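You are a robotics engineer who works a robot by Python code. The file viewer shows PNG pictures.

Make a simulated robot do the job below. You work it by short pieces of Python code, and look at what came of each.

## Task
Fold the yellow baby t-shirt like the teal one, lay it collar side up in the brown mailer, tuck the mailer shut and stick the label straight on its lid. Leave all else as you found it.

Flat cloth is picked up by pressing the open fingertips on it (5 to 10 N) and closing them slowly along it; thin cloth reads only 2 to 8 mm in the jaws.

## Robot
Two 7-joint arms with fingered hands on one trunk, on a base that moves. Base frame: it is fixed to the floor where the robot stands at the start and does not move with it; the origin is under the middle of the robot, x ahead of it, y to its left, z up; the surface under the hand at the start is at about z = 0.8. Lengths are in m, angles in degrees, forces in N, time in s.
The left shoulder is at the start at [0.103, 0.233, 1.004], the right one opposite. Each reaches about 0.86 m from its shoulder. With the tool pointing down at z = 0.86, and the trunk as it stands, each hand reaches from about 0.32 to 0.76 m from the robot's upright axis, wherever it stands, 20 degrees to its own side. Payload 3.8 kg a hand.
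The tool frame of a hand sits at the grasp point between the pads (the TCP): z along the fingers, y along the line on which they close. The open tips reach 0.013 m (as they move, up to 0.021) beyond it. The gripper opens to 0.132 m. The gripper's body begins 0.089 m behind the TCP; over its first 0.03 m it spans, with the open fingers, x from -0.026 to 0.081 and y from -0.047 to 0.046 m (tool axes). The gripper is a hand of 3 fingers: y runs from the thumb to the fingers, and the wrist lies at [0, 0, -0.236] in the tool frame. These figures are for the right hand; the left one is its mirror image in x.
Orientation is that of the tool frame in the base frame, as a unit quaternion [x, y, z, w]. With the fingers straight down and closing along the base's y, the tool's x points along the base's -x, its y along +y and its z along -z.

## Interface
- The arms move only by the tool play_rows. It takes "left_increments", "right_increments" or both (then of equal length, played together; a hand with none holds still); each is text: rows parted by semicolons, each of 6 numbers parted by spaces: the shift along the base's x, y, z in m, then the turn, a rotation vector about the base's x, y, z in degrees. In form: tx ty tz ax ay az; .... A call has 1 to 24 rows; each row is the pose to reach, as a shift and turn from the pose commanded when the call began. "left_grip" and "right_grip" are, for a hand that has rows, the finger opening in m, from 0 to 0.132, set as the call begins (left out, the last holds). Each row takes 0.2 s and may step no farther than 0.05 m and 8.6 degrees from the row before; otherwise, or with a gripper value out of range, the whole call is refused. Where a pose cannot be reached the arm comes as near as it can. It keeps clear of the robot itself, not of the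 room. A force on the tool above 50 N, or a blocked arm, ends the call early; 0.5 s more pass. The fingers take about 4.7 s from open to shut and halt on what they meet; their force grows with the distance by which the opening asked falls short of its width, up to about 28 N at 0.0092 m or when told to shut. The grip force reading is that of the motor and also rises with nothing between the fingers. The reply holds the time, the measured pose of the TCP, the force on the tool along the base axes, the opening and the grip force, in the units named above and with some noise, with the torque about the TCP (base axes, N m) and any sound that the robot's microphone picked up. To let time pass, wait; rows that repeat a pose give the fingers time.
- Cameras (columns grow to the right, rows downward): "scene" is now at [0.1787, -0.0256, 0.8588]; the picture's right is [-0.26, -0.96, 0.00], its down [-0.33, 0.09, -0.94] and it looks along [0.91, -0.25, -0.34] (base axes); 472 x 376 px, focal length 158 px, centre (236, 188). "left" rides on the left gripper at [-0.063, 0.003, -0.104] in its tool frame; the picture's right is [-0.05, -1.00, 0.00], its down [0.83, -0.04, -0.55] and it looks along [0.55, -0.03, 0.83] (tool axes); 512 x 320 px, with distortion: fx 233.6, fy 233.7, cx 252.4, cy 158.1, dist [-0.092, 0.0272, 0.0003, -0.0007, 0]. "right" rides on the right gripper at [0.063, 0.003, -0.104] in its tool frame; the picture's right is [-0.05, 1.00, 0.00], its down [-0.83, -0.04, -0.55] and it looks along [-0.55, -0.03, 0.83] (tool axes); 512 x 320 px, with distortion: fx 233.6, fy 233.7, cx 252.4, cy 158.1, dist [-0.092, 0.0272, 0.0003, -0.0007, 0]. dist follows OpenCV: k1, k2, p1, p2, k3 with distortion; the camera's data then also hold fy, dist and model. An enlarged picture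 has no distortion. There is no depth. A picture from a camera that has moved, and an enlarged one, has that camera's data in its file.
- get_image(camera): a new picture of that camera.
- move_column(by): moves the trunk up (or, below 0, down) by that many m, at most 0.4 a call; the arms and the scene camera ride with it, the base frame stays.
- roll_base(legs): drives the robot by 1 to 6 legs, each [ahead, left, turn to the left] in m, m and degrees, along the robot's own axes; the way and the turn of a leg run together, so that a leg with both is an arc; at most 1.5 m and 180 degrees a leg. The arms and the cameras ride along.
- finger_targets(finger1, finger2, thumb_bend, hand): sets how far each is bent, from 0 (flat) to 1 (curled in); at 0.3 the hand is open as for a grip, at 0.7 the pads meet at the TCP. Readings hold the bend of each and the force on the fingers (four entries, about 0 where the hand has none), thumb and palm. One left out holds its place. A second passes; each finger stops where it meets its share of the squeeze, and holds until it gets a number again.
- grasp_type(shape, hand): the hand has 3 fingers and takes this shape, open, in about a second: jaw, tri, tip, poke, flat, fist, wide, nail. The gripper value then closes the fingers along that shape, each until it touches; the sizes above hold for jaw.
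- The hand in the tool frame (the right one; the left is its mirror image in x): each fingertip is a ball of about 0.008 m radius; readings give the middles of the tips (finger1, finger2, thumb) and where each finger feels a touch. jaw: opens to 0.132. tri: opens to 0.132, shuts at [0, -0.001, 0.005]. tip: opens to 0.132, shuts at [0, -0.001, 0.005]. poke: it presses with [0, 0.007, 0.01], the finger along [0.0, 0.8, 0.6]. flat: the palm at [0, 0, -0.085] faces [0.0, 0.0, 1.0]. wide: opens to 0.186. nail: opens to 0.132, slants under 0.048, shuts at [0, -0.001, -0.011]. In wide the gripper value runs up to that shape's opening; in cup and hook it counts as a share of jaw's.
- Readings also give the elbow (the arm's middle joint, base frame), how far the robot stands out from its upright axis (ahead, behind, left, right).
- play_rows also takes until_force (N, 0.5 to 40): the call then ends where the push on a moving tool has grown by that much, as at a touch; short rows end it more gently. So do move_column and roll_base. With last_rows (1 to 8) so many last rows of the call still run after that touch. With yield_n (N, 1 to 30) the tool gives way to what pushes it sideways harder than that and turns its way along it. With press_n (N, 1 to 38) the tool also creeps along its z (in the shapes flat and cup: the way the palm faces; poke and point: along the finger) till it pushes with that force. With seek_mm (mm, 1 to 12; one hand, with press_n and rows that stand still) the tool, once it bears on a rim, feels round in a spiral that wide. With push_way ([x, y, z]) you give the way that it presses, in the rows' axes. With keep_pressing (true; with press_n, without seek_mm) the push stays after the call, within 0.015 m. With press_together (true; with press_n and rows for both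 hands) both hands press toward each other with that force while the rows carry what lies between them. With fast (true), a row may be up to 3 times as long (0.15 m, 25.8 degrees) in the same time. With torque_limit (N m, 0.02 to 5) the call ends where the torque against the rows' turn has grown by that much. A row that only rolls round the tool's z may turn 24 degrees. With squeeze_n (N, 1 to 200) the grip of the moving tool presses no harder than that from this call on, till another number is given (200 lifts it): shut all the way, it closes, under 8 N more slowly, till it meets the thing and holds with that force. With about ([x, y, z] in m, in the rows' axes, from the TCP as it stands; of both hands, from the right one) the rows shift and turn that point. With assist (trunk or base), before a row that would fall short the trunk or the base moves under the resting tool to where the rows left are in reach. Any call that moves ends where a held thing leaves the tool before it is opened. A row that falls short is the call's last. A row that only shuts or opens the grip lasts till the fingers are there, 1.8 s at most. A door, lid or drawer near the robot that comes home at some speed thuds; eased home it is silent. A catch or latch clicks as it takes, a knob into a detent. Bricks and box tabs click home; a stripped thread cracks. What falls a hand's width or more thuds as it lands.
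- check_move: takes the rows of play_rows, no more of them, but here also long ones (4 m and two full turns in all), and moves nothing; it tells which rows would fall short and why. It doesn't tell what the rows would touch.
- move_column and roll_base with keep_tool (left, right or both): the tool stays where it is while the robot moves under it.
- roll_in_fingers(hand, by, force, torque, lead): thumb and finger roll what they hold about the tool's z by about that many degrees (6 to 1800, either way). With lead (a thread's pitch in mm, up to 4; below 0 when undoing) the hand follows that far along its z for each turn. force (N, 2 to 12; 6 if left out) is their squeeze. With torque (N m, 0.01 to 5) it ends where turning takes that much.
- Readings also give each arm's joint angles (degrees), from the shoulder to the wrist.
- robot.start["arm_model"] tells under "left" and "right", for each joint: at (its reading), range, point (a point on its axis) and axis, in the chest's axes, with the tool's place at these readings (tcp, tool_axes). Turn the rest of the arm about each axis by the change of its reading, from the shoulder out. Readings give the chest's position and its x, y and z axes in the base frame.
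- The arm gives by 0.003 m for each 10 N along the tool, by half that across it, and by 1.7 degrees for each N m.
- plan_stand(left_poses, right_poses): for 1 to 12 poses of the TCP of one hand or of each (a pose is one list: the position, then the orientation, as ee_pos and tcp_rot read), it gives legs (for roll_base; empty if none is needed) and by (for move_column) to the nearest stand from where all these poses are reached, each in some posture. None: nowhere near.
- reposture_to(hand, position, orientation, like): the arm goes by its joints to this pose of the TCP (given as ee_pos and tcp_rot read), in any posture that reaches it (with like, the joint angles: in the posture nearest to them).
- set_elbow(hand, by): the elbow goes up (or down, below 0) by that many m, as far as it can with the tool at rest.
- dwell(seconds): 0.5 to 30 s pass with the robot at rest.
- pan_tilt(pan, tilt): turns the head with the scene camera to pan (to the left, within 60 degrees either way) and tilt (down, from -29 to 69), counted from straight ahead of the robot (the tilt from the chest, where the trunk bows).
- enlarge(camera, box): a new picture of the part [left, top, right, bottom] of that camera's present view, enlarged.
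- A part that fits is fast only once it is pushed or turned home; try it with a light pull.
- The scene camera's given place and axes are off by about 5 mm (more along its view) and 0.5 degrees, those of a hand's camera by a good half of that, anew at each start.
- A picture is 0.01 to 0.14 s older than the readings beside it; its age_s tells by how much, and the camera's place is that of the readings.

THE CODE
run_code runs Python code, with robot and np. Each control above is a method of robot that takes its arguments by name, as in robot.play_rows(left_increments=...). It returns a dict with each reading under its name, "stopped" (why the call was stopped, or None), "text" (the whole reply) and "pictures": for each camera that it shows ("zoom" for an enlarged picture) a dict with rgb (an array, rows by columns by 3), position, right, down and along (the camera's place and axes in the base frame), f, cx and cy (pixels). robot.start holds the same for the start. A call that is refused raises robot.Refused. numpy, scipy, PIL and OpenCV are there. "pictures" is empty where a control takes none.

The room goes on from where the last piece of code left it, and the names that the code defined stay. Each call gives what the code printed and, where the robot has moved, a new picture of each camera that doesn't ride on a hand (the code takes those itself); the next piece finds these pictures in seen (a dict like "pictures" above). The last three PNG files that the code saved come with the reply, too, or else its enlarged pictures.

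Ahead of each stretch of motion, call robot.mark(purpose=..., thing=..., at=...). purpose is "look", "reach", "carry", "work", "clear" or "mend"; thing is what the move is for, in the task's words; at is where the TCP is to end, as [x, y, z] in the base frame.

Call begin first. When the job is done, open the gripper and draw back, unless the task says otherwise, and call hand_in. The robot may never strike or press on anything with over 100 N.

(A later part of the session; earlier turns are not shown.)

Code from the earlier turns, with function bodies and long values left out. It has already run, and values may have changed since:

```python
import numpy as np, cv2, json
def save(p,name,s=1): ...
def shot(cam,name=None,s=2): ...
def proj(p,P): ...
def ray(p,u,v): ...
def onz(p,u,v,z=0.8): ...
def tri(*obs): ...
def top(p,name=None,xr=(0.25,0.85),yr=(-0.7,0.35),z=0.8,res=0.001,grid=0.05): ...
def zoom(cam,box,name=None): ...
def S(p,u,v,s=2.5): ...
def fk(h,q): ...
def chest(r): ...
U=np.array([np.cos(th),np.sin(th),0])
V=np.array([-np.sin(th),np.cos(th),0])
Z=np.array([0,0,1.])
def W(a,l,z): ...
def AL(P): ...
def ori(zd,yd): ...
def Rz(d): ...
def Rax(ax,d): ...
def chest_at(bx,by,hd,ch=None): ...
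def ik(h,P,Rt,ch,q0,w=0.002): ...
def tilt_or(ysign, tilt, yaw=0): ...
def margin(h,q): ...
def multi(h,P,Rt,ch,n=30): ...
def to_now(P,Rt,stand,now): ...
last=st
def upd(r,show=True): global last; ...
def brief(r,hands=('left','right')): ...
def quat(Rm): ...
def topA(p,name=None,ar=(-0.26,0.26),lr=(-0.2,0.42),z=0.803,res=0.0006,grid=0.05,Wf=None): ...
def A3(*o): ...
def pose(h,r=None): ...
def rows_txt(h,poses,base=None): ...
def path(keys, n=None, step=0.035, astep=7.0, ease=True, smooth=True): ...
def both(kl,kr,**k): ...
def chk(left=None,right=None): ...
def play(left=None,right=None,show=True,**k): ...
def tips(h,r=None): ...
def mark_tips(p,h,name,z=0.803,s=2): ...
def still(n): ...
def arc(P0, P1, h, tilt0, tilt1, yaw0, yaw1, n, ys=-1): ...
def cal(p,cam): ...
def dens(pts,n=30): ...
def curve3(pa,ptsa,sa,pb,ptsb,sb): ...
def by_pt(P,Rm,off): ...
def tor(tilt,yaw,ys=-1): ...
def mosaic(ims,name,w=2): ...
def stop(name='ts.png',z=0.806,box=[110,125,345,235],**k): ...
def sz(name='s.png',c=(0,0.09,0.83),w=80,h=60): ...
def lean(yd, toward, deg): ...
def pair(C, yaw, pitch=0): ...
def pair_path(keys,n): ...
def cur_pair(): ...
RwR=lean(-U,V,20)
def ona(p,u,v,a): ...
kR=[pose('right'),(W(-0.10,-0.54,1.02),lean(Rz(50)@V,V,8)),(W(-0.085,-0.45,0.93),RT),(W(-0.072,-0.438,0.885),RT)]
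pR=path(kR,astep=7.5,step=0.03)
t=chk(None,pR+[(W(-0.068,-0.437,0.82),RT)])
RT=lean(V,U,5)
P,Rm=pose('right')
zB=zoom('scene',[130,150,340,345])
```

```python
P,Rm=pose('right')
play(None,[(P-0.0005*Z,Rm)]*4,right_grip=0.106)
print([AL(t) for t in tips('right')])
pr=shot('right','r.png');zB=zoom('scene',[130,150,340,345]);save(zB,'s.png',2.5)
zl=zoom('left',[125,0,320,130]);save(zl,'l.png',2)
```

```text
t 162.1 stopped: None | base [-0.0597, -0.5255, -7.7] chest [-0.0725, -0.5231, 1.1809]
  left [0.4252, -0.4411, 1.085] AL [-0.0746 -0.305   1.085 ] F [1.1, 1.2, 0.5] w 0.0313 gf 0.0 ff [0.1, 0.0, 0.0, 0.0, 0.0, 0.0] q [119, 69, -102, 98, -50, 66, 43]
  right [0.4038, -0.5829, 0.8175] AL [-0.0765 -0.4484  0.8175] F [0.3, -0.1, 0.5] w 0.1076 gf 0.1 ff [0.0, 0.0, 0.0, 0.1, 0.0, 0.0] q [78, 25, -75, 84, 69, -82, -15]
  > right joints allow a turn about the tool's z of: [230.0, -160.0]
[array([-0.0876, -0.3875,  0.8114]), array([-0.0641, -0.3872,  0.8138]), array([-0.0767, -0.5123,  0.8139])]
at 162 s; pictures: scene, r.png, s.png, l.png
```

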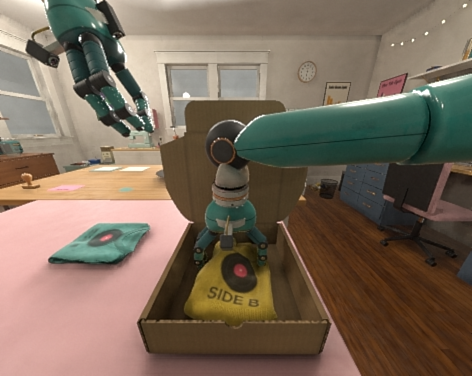

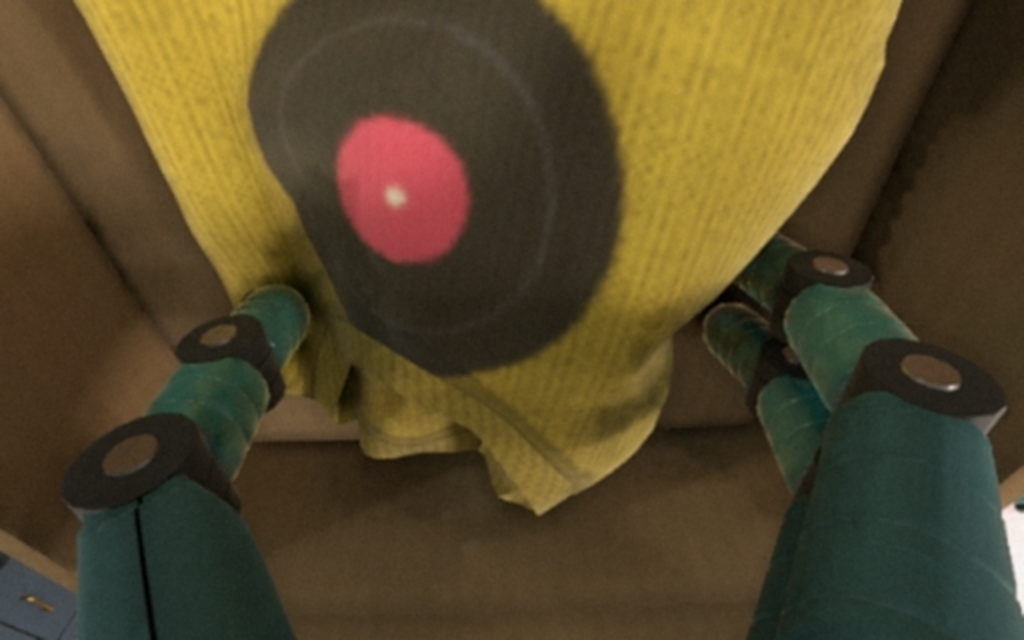

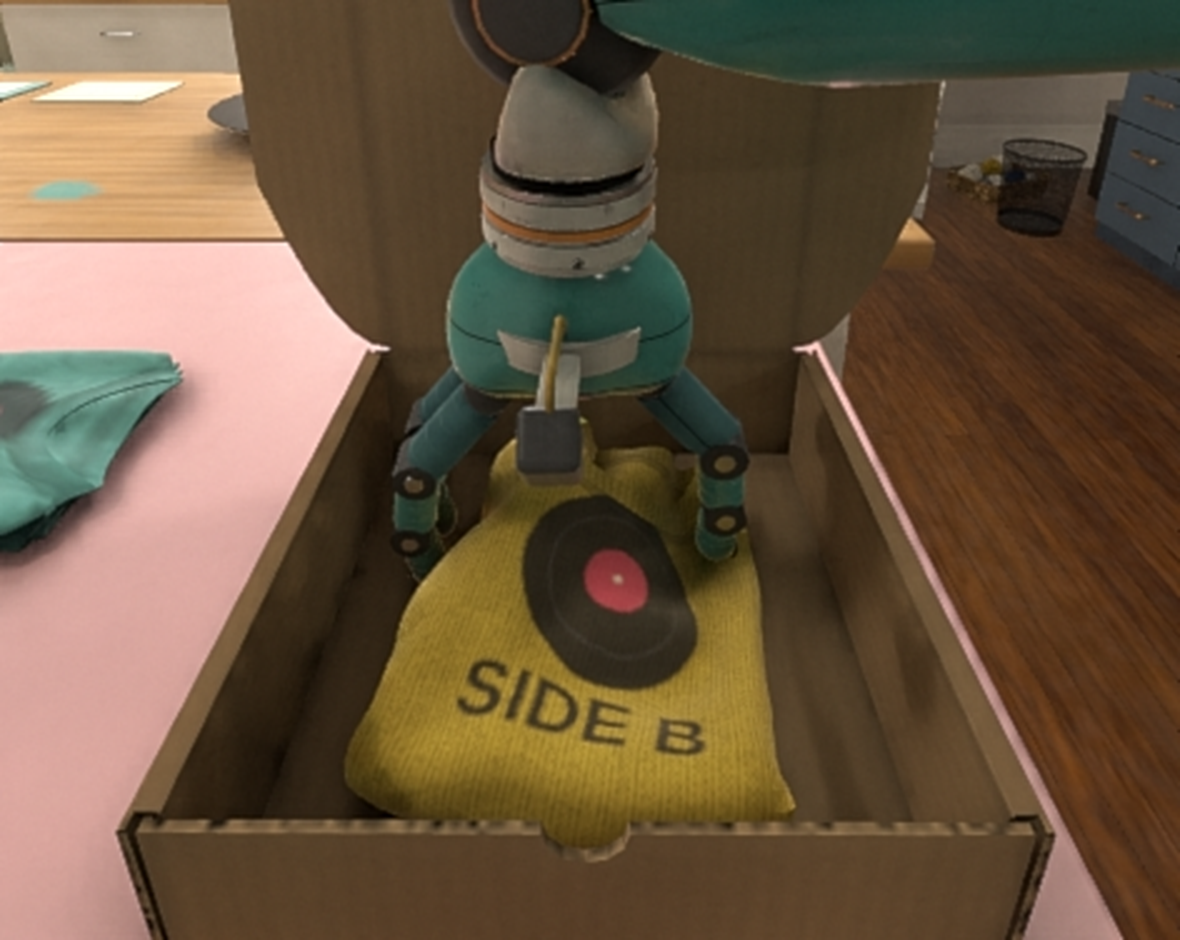

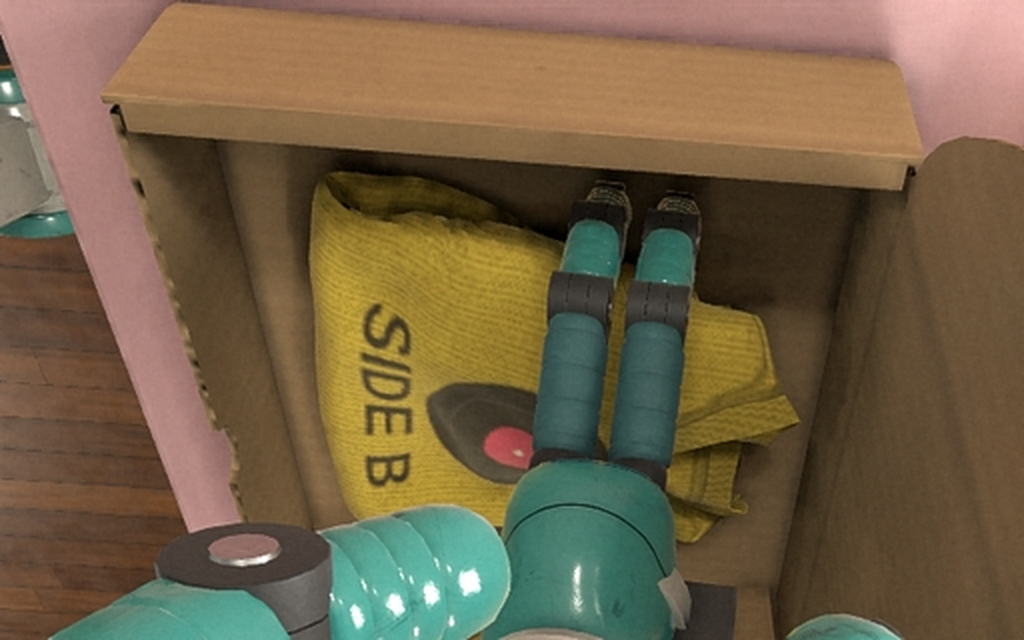

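```python
P,Rm=pose('right')
play(None,path([(P,Rm),(P+0.055*Z,Rm)],n=3),show=False)
play(None,path([pose('right'),(W(-0.074,-0.474,0.885),RT)],n=6),right_grip=0.056)
print([AL(t) for t in tips('right')])
pr=shot('right');mark_tips(cal(pr,'right'),'right','r.png',z=0.83);zB=zoom('scene',[150,200,320,335]);save(zB,'s.png',2.5)
zl=zoom('left',[125,0,320,130]);save(zl,'l.png',2)
```

```text
t 164.9 stopped: None | base [-0.0597, -0.5255, -7.7] chest [-0.0725, -0.5231, 1.1809]
  left [0.4252, -0.4411, 1.0849] AL [-0.0746 -0.305   1.0849] F [1.3, 1.2, 0.6] w 0.0313 gf 0.1 ff [0.0, 0.1, 0.1, 0.1, 0.0, 0.0] q [119, 69, -102, 98, -50, 66, 43]
  right [0.4028, -0.6083, 0.885] AL [-0.0741 -0.4737  0.885 ] F [0.1, 0.3, -0.2] w 0.0557 gf 0.0 ff [0.0, 0.0, 0.1, 0.0, 0.1, 0.0] q [82, 32, -70, 90, 75, -88, -16]
  > right joints allow a turn about the tool's z of: [200.0, -150.0]
[array([-0.0856, -0.4383,  0.8778]), array([-0.0616, -0.4388,  0.8813]), array([-0.0729, -0.5119,  0.8813])]
at 165 s; pictures: scene, r.png, s.png, l.png
```

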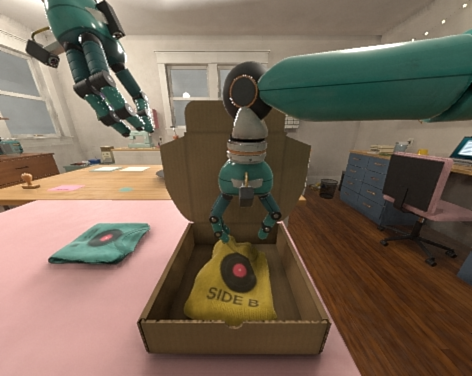

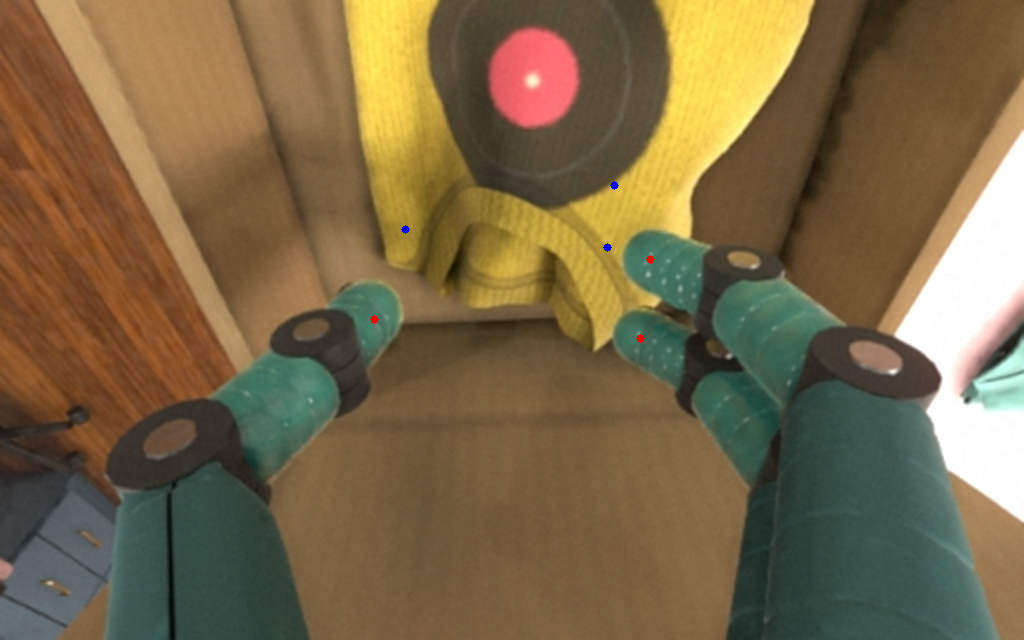

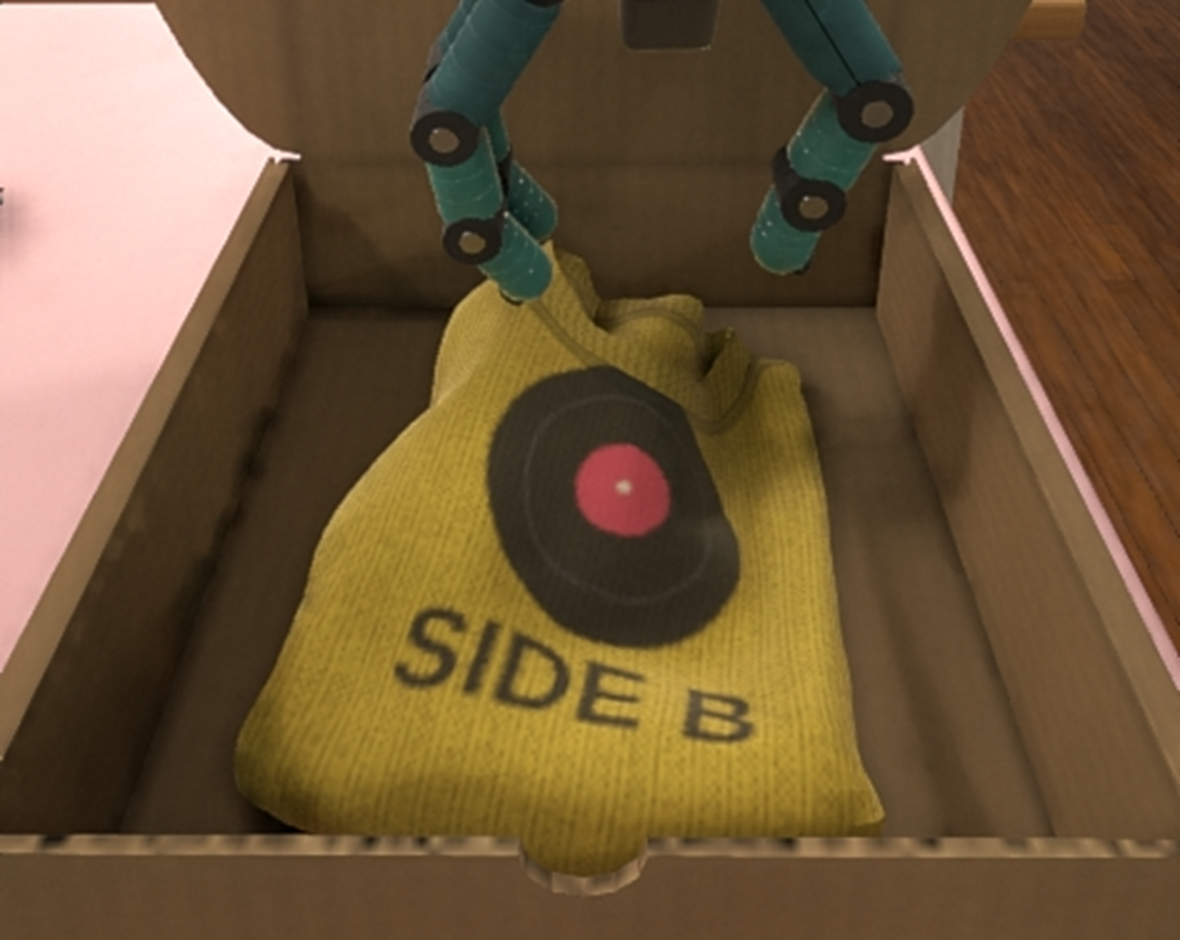

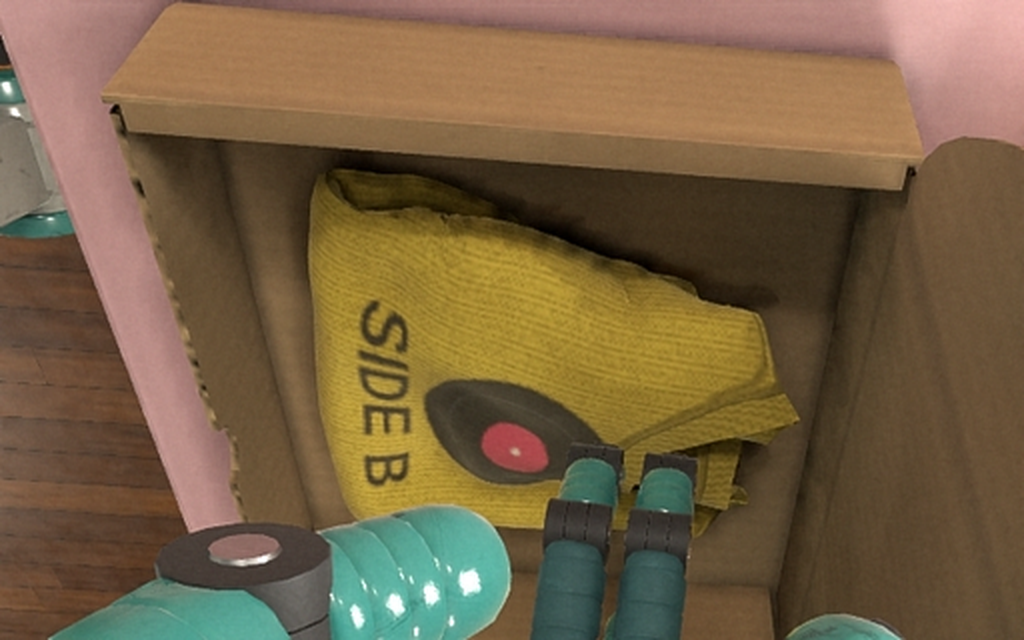

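```python
play(None,path([pose('right'),(W(-0.072,-0.472,0.85),RT),(W(-0.072,-0.470,0.8195),RT)],step=0.016))
pr0=shot('right');zB0=zoom('scene',[150,200,320,335])
P,Rm=pose('right')
play(None,path([(P,Rm),(P+0.014*V,Rm)],n=6,ease=False),right_grip=0.090)
print([AL(t) for t in tips('right')])
pr=shot('right');zB=zoom('scene',[150,200,320,335]);zl=zoom('left',[125,0,320,130])
mosaic([pr0,zB0,pr,zB],'m.png');save(zl,'l.png',2)
```

```text
t 166.4 stopped: None | base [-0.0597, -0.5255, -7.7] chest [-0.0735, -0.5232, 1.1809]
  left [0.4244, -0.4409, 1.0844] AL [-0.0754 -0.305   1.0844] F [1.2, 1.2, 0.7] w 0.0313 gf 0.1 ff [0.0, 0.1, 0.0, 0.1, 0.0, 0.0] q [119, 69, -102, 98, -50, 66, 43]
  right [0.4066, -0.6044, 0.8239] AL [-0.0709 -0.4694  0.8239] F [0.1, 0.2, 9.7] w 0.0557 gf 0.0 ff [0.0, 0.0, 0.0, 0.0, 0.1, 0.1] q [77, 28, -73, 86, 69, -82, -17]
  > right joints allow a turn about the tool's z of: [240.0, -160.0]
t 168.1 stopped: None | base [-0.0597, -0.5254, -7.7] chest [-0.073, -0.5232, 1.1808]
  left [0.4246, -0.4408, 1.0848] AL [-0.0752 -0.3048  1.0848] F [1.2, 1.0, 0.8] w 0.0313 gf 0.2 ff [0.2, 0.0, 0.0, 0.0, 0.1, 0.1] q [119, 69, -102, 98, -50, 66, 43]
  right [0.4082, -0.5905, 0.8231] AL [-0.0712 -0.4554  0.8231] F [0.5, 0.3, 7.5] w 0.094 gf 0.1 ff [0.0, 0.1, 0.1, 0.0, 0.0, 0.1] q [78, 26, -73, 84, 69, -82, -17]
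  > right joints allow a turn about the tool's z of: [230.0, -160.0]
[array([-0.0824, -0.3994,  0.8179]), array([-0.0582, -0.4012,  0.8202]), array([-0.0712, -0.5109,  0.8175])]
at 169 s; pictures: scene, m.png, l.png
```

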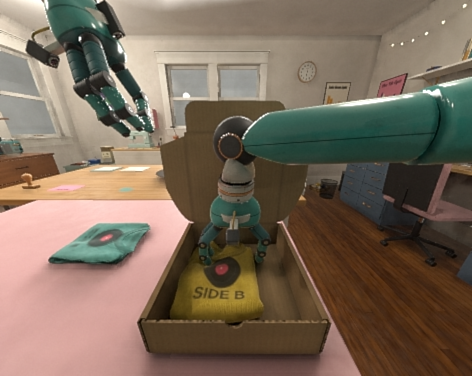

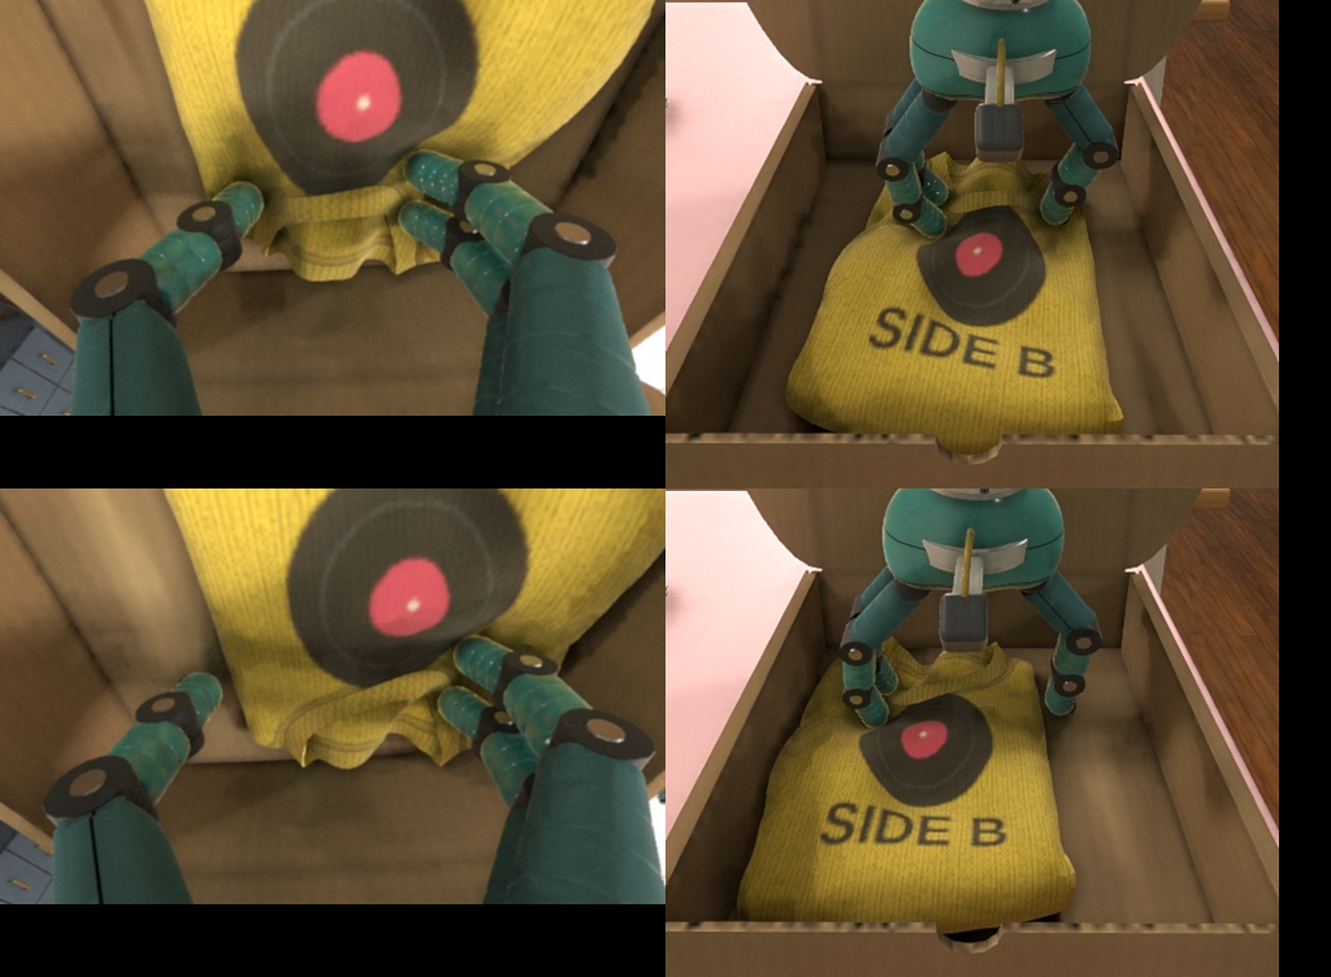

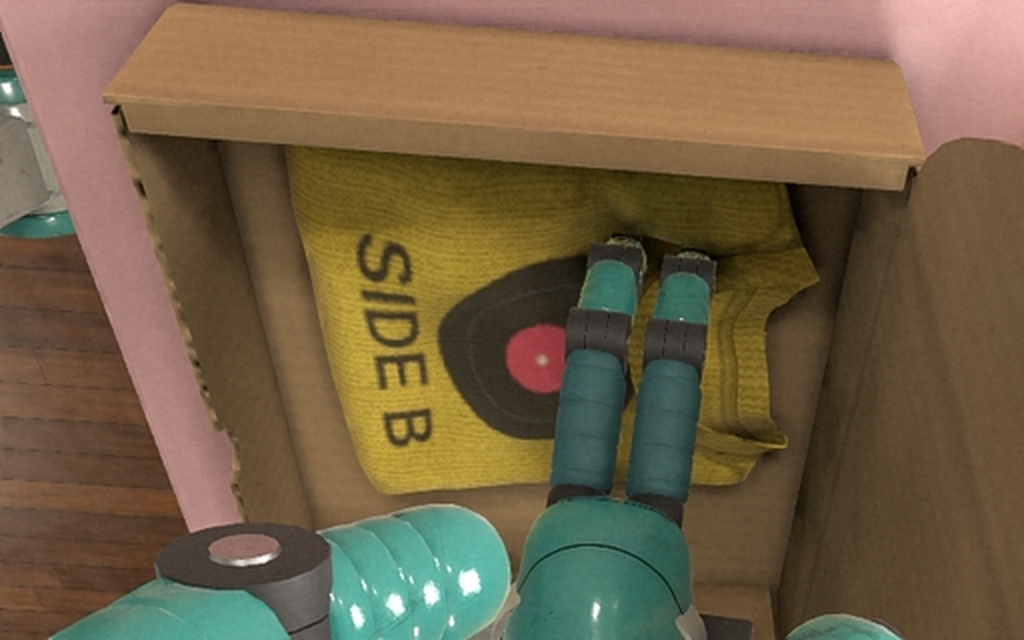

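```python
ps=shot('scene','s.png',2)
pr=shot('right','r.png',2)
pl=shot('left','l.png',2)
print(AL(pose('right')[0]))
```

```text
[-0.0712 -0.4554  0.8231]
at 169 s; pictures: s.png, r.png, l.png
```

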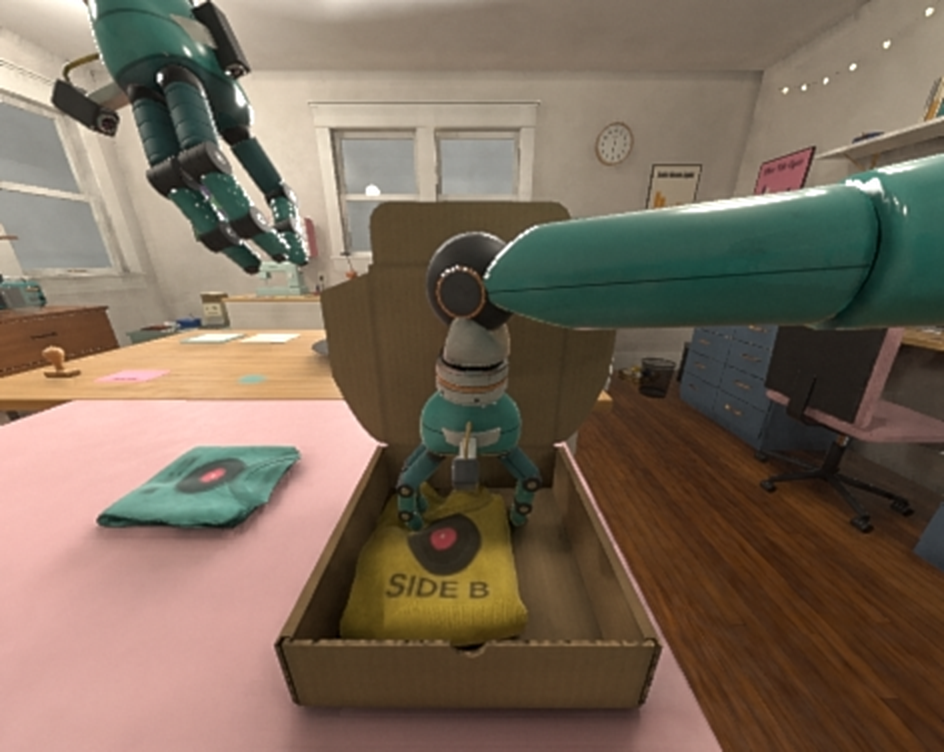

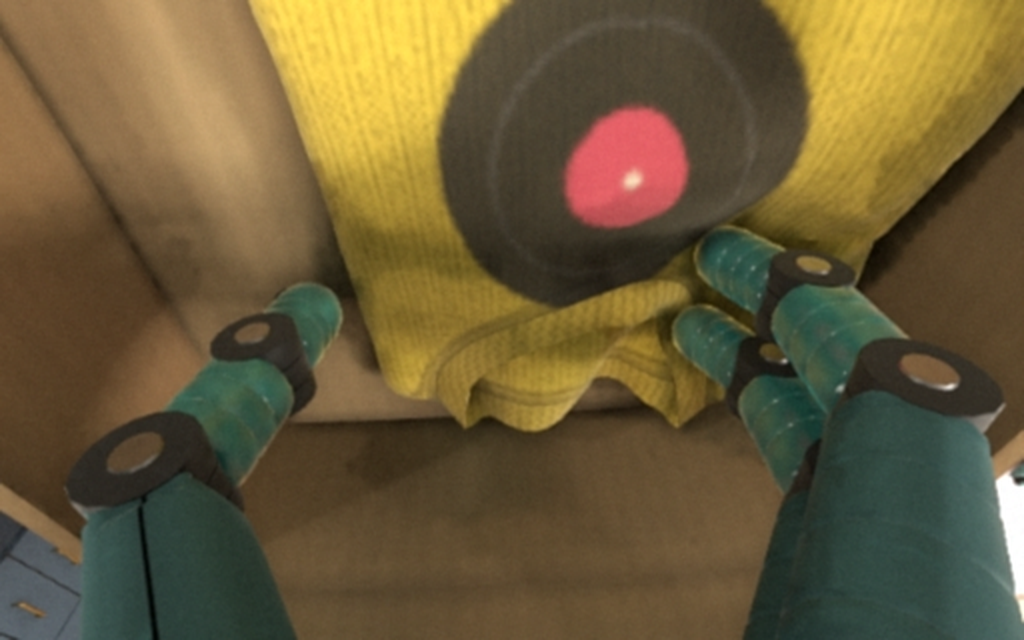

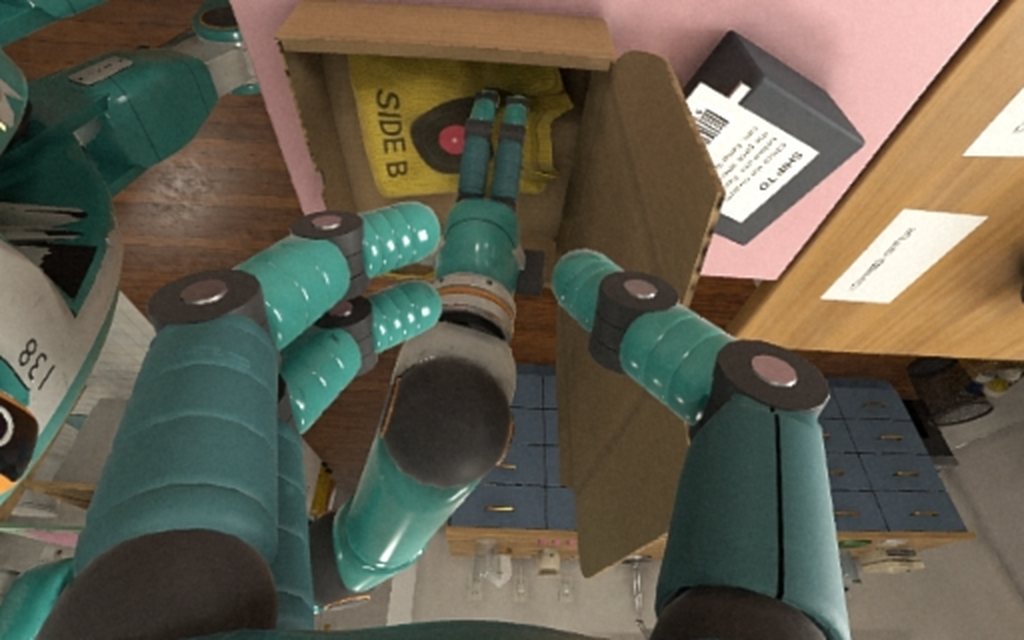

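```python
z=zoom('scene',[130,200,340,360],'z.png')
topA(z,'t.png',ar=(-0.24,0.02),lr=(-0.59,-0.31),z=0.818,res=0.0004,grid=0.025)
print(last['text'][:1500])
```

```text
t: 168.1
left_ee_pos: [0.4246, -0.4408, 1.0848]
left_tcp_rot: [-0.648, 0.742, -0.114, -0.13]
left_contact_force: [1.2, 1.0, 0.8]
left_moment: [-0.11, 0.2, -0.05]
left_grip_width: 0.0313
left_grip_force: 0.2
left_shape: jaw
left_bend: [0.61, 0.61, 0.6]
left_finger forces: [0.2, 0.0, 0.0, 0.0, 0.1, 0.1]
left_fingertips: [[-0.0125, 0.0235, 0.0043], [0.0115, 0.0236, 0.0049], [0.0003, -0.024, 0.0045]]
left_joint angles: [119.4, 68.7, -102.4, 97.9, -49.9, 66.3, 42.7]
left_elbow: [0.243, -0.1352, 1.344]
right_ee_pos: [0.4082, -0.5905, 0.8231]
right_tcp_rot: [0.069, 0.997, 0.006, 0.047]
right_contact_force: [0.5, 0.3, 7.5]
right_moment: [0.41, -0.01, -0.01]
right_grip_width: 0.094
right_grip_force: 0.1
right_shape: jaw
right_bend: [0.41, 0.42, 0.41]
right_finger forces: [0.0, 0.1, 0.1, 0.0, 0.0, 0.1]
right_fingertips: [[0.0118, 0.0559, 0.0052], [-0.0125, 0.0541, 0.0051], [0.0004, -0.0556, 0.0046]]
right_joint angles: [77.5, 26.4, -73.0, 84.3, 68.7, -82.0, -16.7]
right_elbow: [0.2349, -0.847, 1.095]
right joints allow a turn about the tool's z of: [230.0, -160.0]
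trunk travel left (down, up): [-0.478, 0.004]
robot x, y, heading: [-0.0597, -0.5254, -7.7]
stands out: [0.54, 0.28, 0.51, 0.34]
chest position: [-0.073, -0.5232, 1.1808]
chest axes: [[0.9812, -0.1341, -0.139], [0.1354, 0.9908, 0.0001], [0.1377, -0.0189, 0.9903]]
head pan, tilt: [0.0, 20.1]
at 169 s; pictures: z.png, t.png
```

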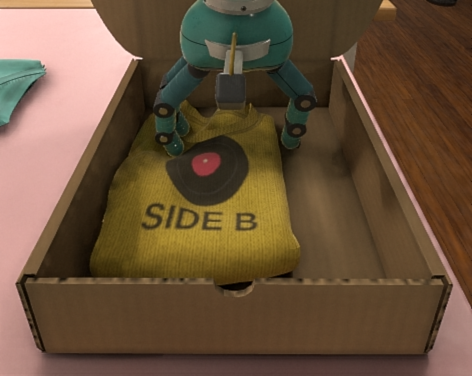

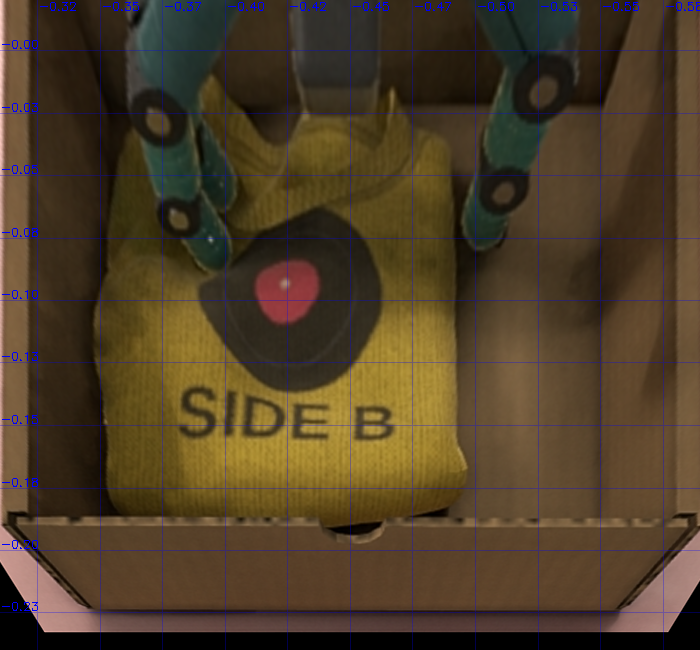

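```python
P0,R0=pose('right')
a0=AL(P0)
P1=W(a0[0],a0[1]-0.024,a0[2])
robot.mark(purpose='mend',thing='yellow baby t-shirt',at=[float(x) for x in P1])
rows=[(P0+(P1-P0)*t,R0) for t in (0.1,0.25,0.42,0.6,0.77,0.91,1.0)]
r=play(right=rows)
z=zoom('scene',[130,200,340,360],'z.png')
topA(z,'t.png',ar=(-0.24,0.02),lr=(-0.59,-0.31),z=0.818,res=0.0004,grid=0.025)
pr=shot('right','r.png',2)
```

```text
t 171.0 stopped: None | base [-0.0597, -0.5255, -7.7] chest [-0.0725, -0.5229, 1.1803]
  left [0.4246, -0.4406, 1.0849] AL [-0.0753 -0.3046  1.0849] F [1.3, 1.2, 0.8] w 0.0313 gf 0.0 ff [0.1, 0.0, 0.0, 0.0, 0.0, 0.0] q [120, 69, -102, 98, -50, 66, 43]
  right [0.4051, -0.6114, 0.8234] AL [-0.0714 -0.4765  0.8234] F [0.4, 3.1, 7.2] w 0.0919 gf 0.1 ff [0.0, 0.0, 0.0, 0.1, 0.1, 0.1] q [77, 30, -74, 87, 70, -81, -17]
  > right joints allow a turn about the tool's z of: [240.0, -160.0]
at 171 s; pictures: scene, z.png, t.png, r.png
```

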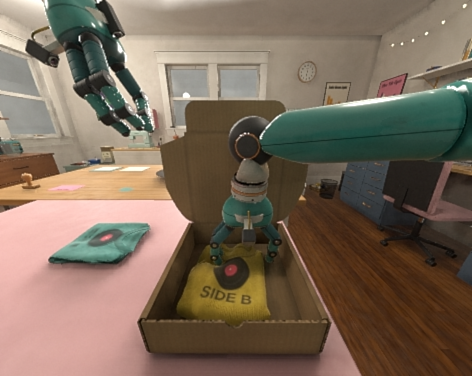

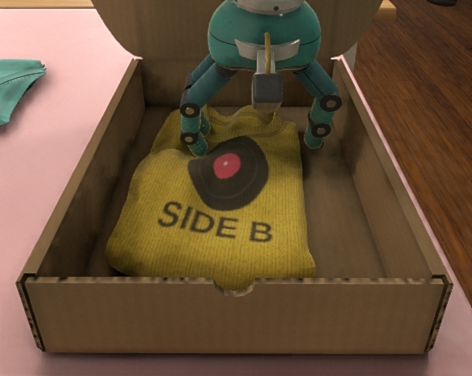

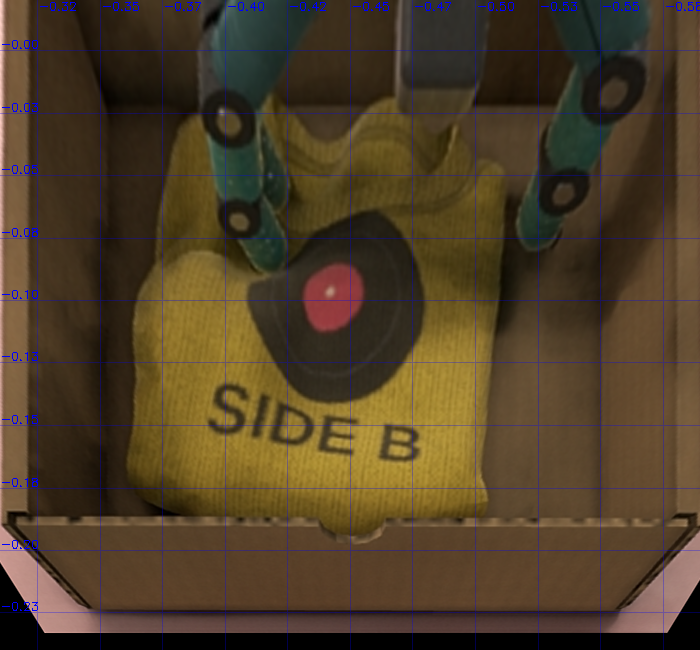

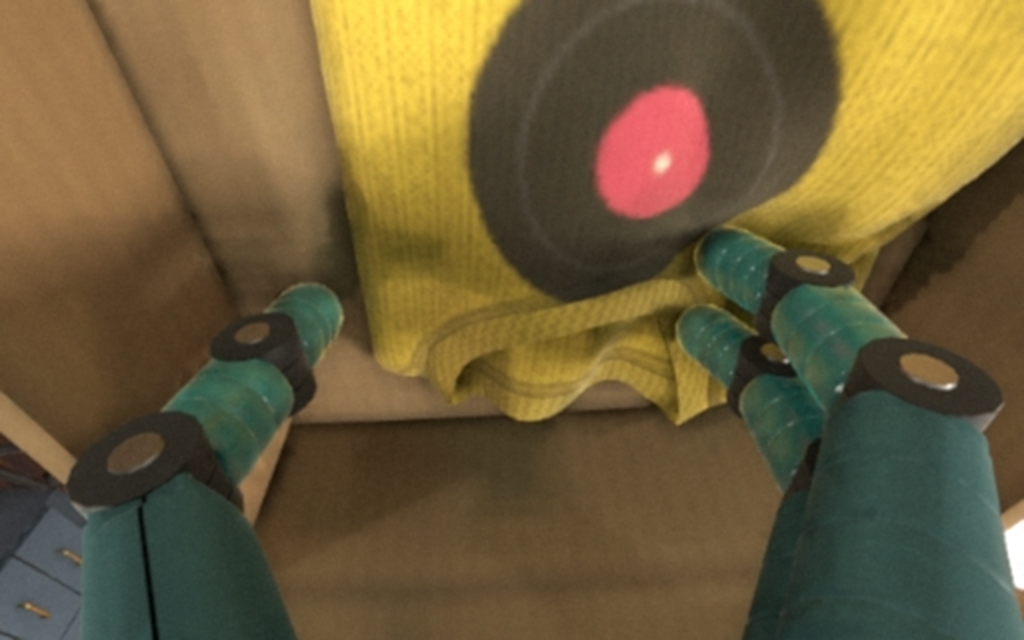

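```python
P0,R0=pose('right')
P1=W(-0.085,-0.475,0.93)
robot.mark(purpose='clear',thing='yellow baby t-shirt',at=[float(x) for x in P1])
rows=path([(P0,R0),(P0+np.array([0,0,0.03]),R0),(P1,R0)],step=0.025)
print(len(rows))
r=play(right=rows)
z=zoom('scene',[130,200,340,360],'z.png')
topA(z,'t.png',ar=(-0.24,0.02),lr=(-0.59,-0.31),z=0.822,res=0.0004,grid=0.025)
pr=shot('right','r.png',2)
```

```text
5
t 173.0 stopped: None | base [-0.0597, -0.5255, -7.7] chest [-0.0721, -0.5232, 1.1803]
  left [0.4251, -0.4408, 1.085] AL [-0.0747 -0.3048  1.085 ] F [1.2, 1.1, 0.7] w 0.0313 gf 0.2 ff [0.1, 0.0, 0.0, 0.0, 0.1, 0.0] q [120, 69, -102, 98, -50, 66, 43]
  right [0.3912, -0.6113, 0.9262] AL [-0.0852 -0.4783  0.9262] F [0.4, 0.1, -0.3] w 0.089 gf 0.1 ff [0.1, 0.0, 0.0, 0.1, 0.0, 0.0] q [85, 34, -67, 96, 78, -92, -13]
  > right joints allow a turn about the tool's z of: [190.0, -160.0]
at 173 s; pictures: scene, z.png, t.png, r.png
```

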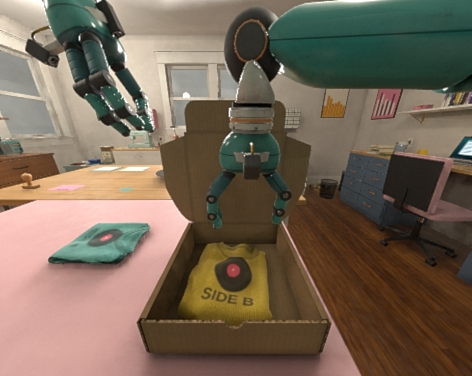

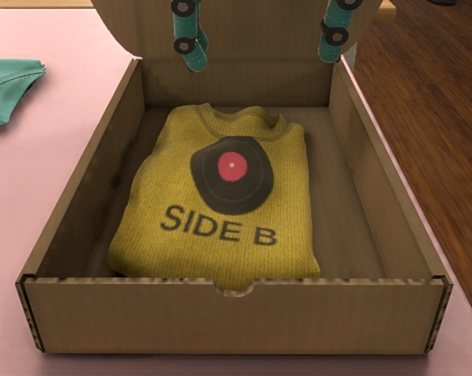

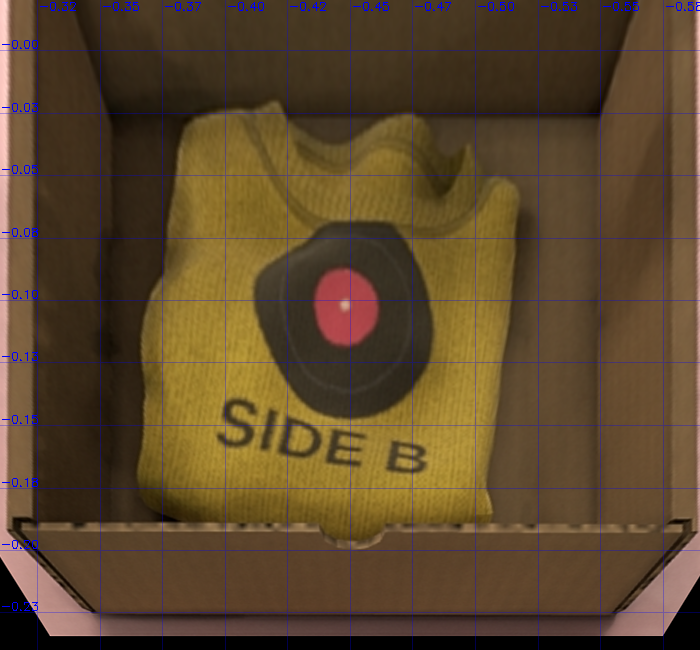

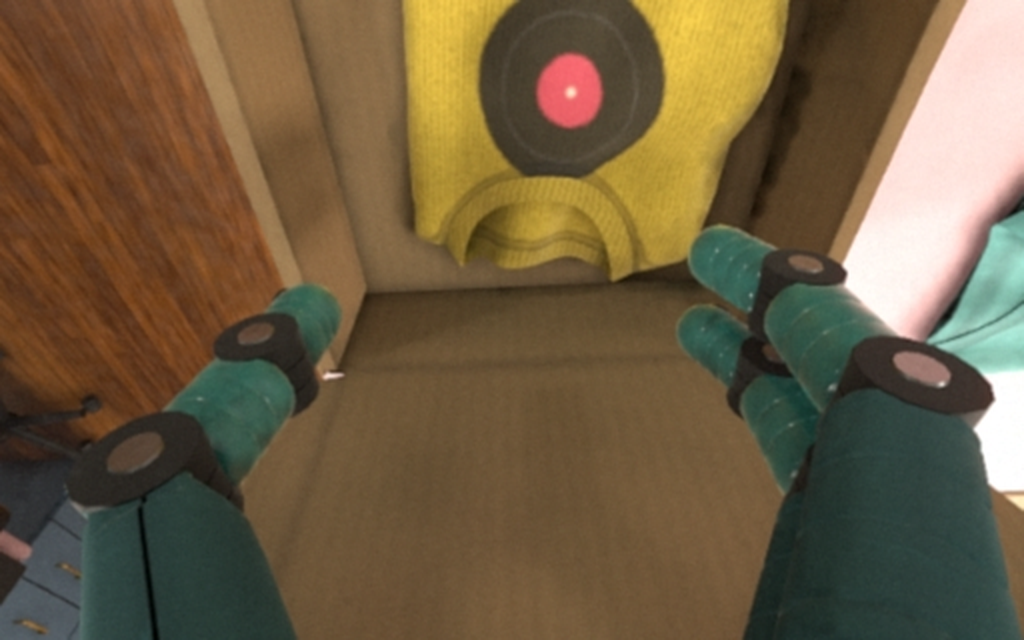

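```python
prc=cal(pr,'right')
print(A3(S(z,232,165,1),S(prc,571,92,2)))
print('collar L tip',A3(S(z,208,103,1),S(prc,613,280,2)))
print('collar R tip',A3(S(z,279,114,1),S(prc,461,266,2)))
print('collar back hump',A3(S(z,250,105,1),S(prc,520,268,2)))
print('collar front',A3(S(z,238,136,1),S(prc,545,176,2)))
zl=zoom('left',[120,0,330,130],'zl.png')
zt=zoom('scene',[40,200,170,290],'zt.png')
```

```text
(array([-0.1187, -0.4515,  0.839 ]), [0.0029, 0.0029])
collar L tip (array([-0.0175, -0.4234,  0.8172]), [0.0031, 0.0031])
collar R tip (array([-0.0319, -0.5014,  0.8167]), [0.0045, 0.0045])
collar back hump (array([-0.0385, -0.4708,  0.8326]), [0.0049, 0.0049])
collar front (array([-0.0855, -0.4587,  0.8367]), [0.0052, 0.0052])
at 173 s; pictures: zl.png, zt.png
```

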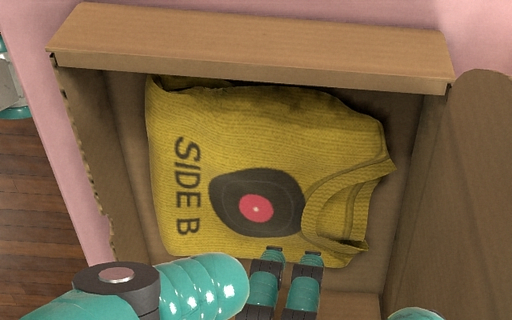

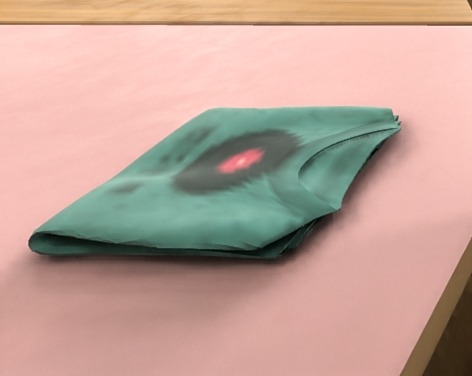

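```python
zlc=cal(zl,'left')
for nm,(u,v) in dict(FR=(163,250),Fm=(150,170),FL=(146,85),L1=(250,85),L2=(320,91),BL=(380,122)).items():
    print(nm,[np.round(AL(onz(zlc,u,v,zz)),3) for zz in (0.815,0.825)])
print('rim FL inner',AL(onz(zlc,52,53,0.864)),'rim BL inner',AL(onz(zlc,447,84,0.864)))
print('floor front',AL(onz(zlc,141,230,0.804)))
topA(zlc,'t.png',ar=(-0.24,0.02),lr=(-0.59,-0.31),z=0.82,res=0.0004,grid=0.025)
P0,R0=pose('right')
PR=W(-0.075,-0.6005,1.085)
rows=path([(P0,R0),(W(-0.10,-0.52,1.02),Rz(35)@R0),(PR,RwR)],step=0.04,astep=8)
print(len(rows),chk(None,rows))
```

```text
FR [array([-0.199, -0.508,  0.815]), array([-0.196, -0.5  ,  0.825])]
Fm [array([-0.195, -0.436,  0.815]), array([-0.191, -0.429,  0.825])]
FL [array([-0.185, -0.377,  0.815]), array([-0.182, -0.372,  0.825])]
L1 [array([-0.119, -0.373,  0.815]), array([-0.118, -0.368,  0.825])]
L2 [array([-0.075, -0.374,  0.815]), array([-0.075, -0.369,  0.825])]
BL [array([-0.035, -0.392,  0.815]), array([-0.036, -0.386,  0.825])]
rim FL inner [-0.2149 -0.3402  0.864 ] rim BL inner [-0.0077 -0.3437  0.864 ]
floor front [-0.2172 -0.4979  0.804 ]
every row is in reach
right fingertips at the last pose, as now bent (base frame): [[0.331, -0.736, 1.075], [0.334, -0.713, 1.083], [0.439, -0.74, 1.081]]
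14 every row is in reach
right fingertips at the last pose, as now bent (base frame): [[0.331, -0.736, 1.075], [0.334, -0.713, 1.083], [0.439, -0.74, 1.081]]
at 173 s; pictures: scene, t.png
```

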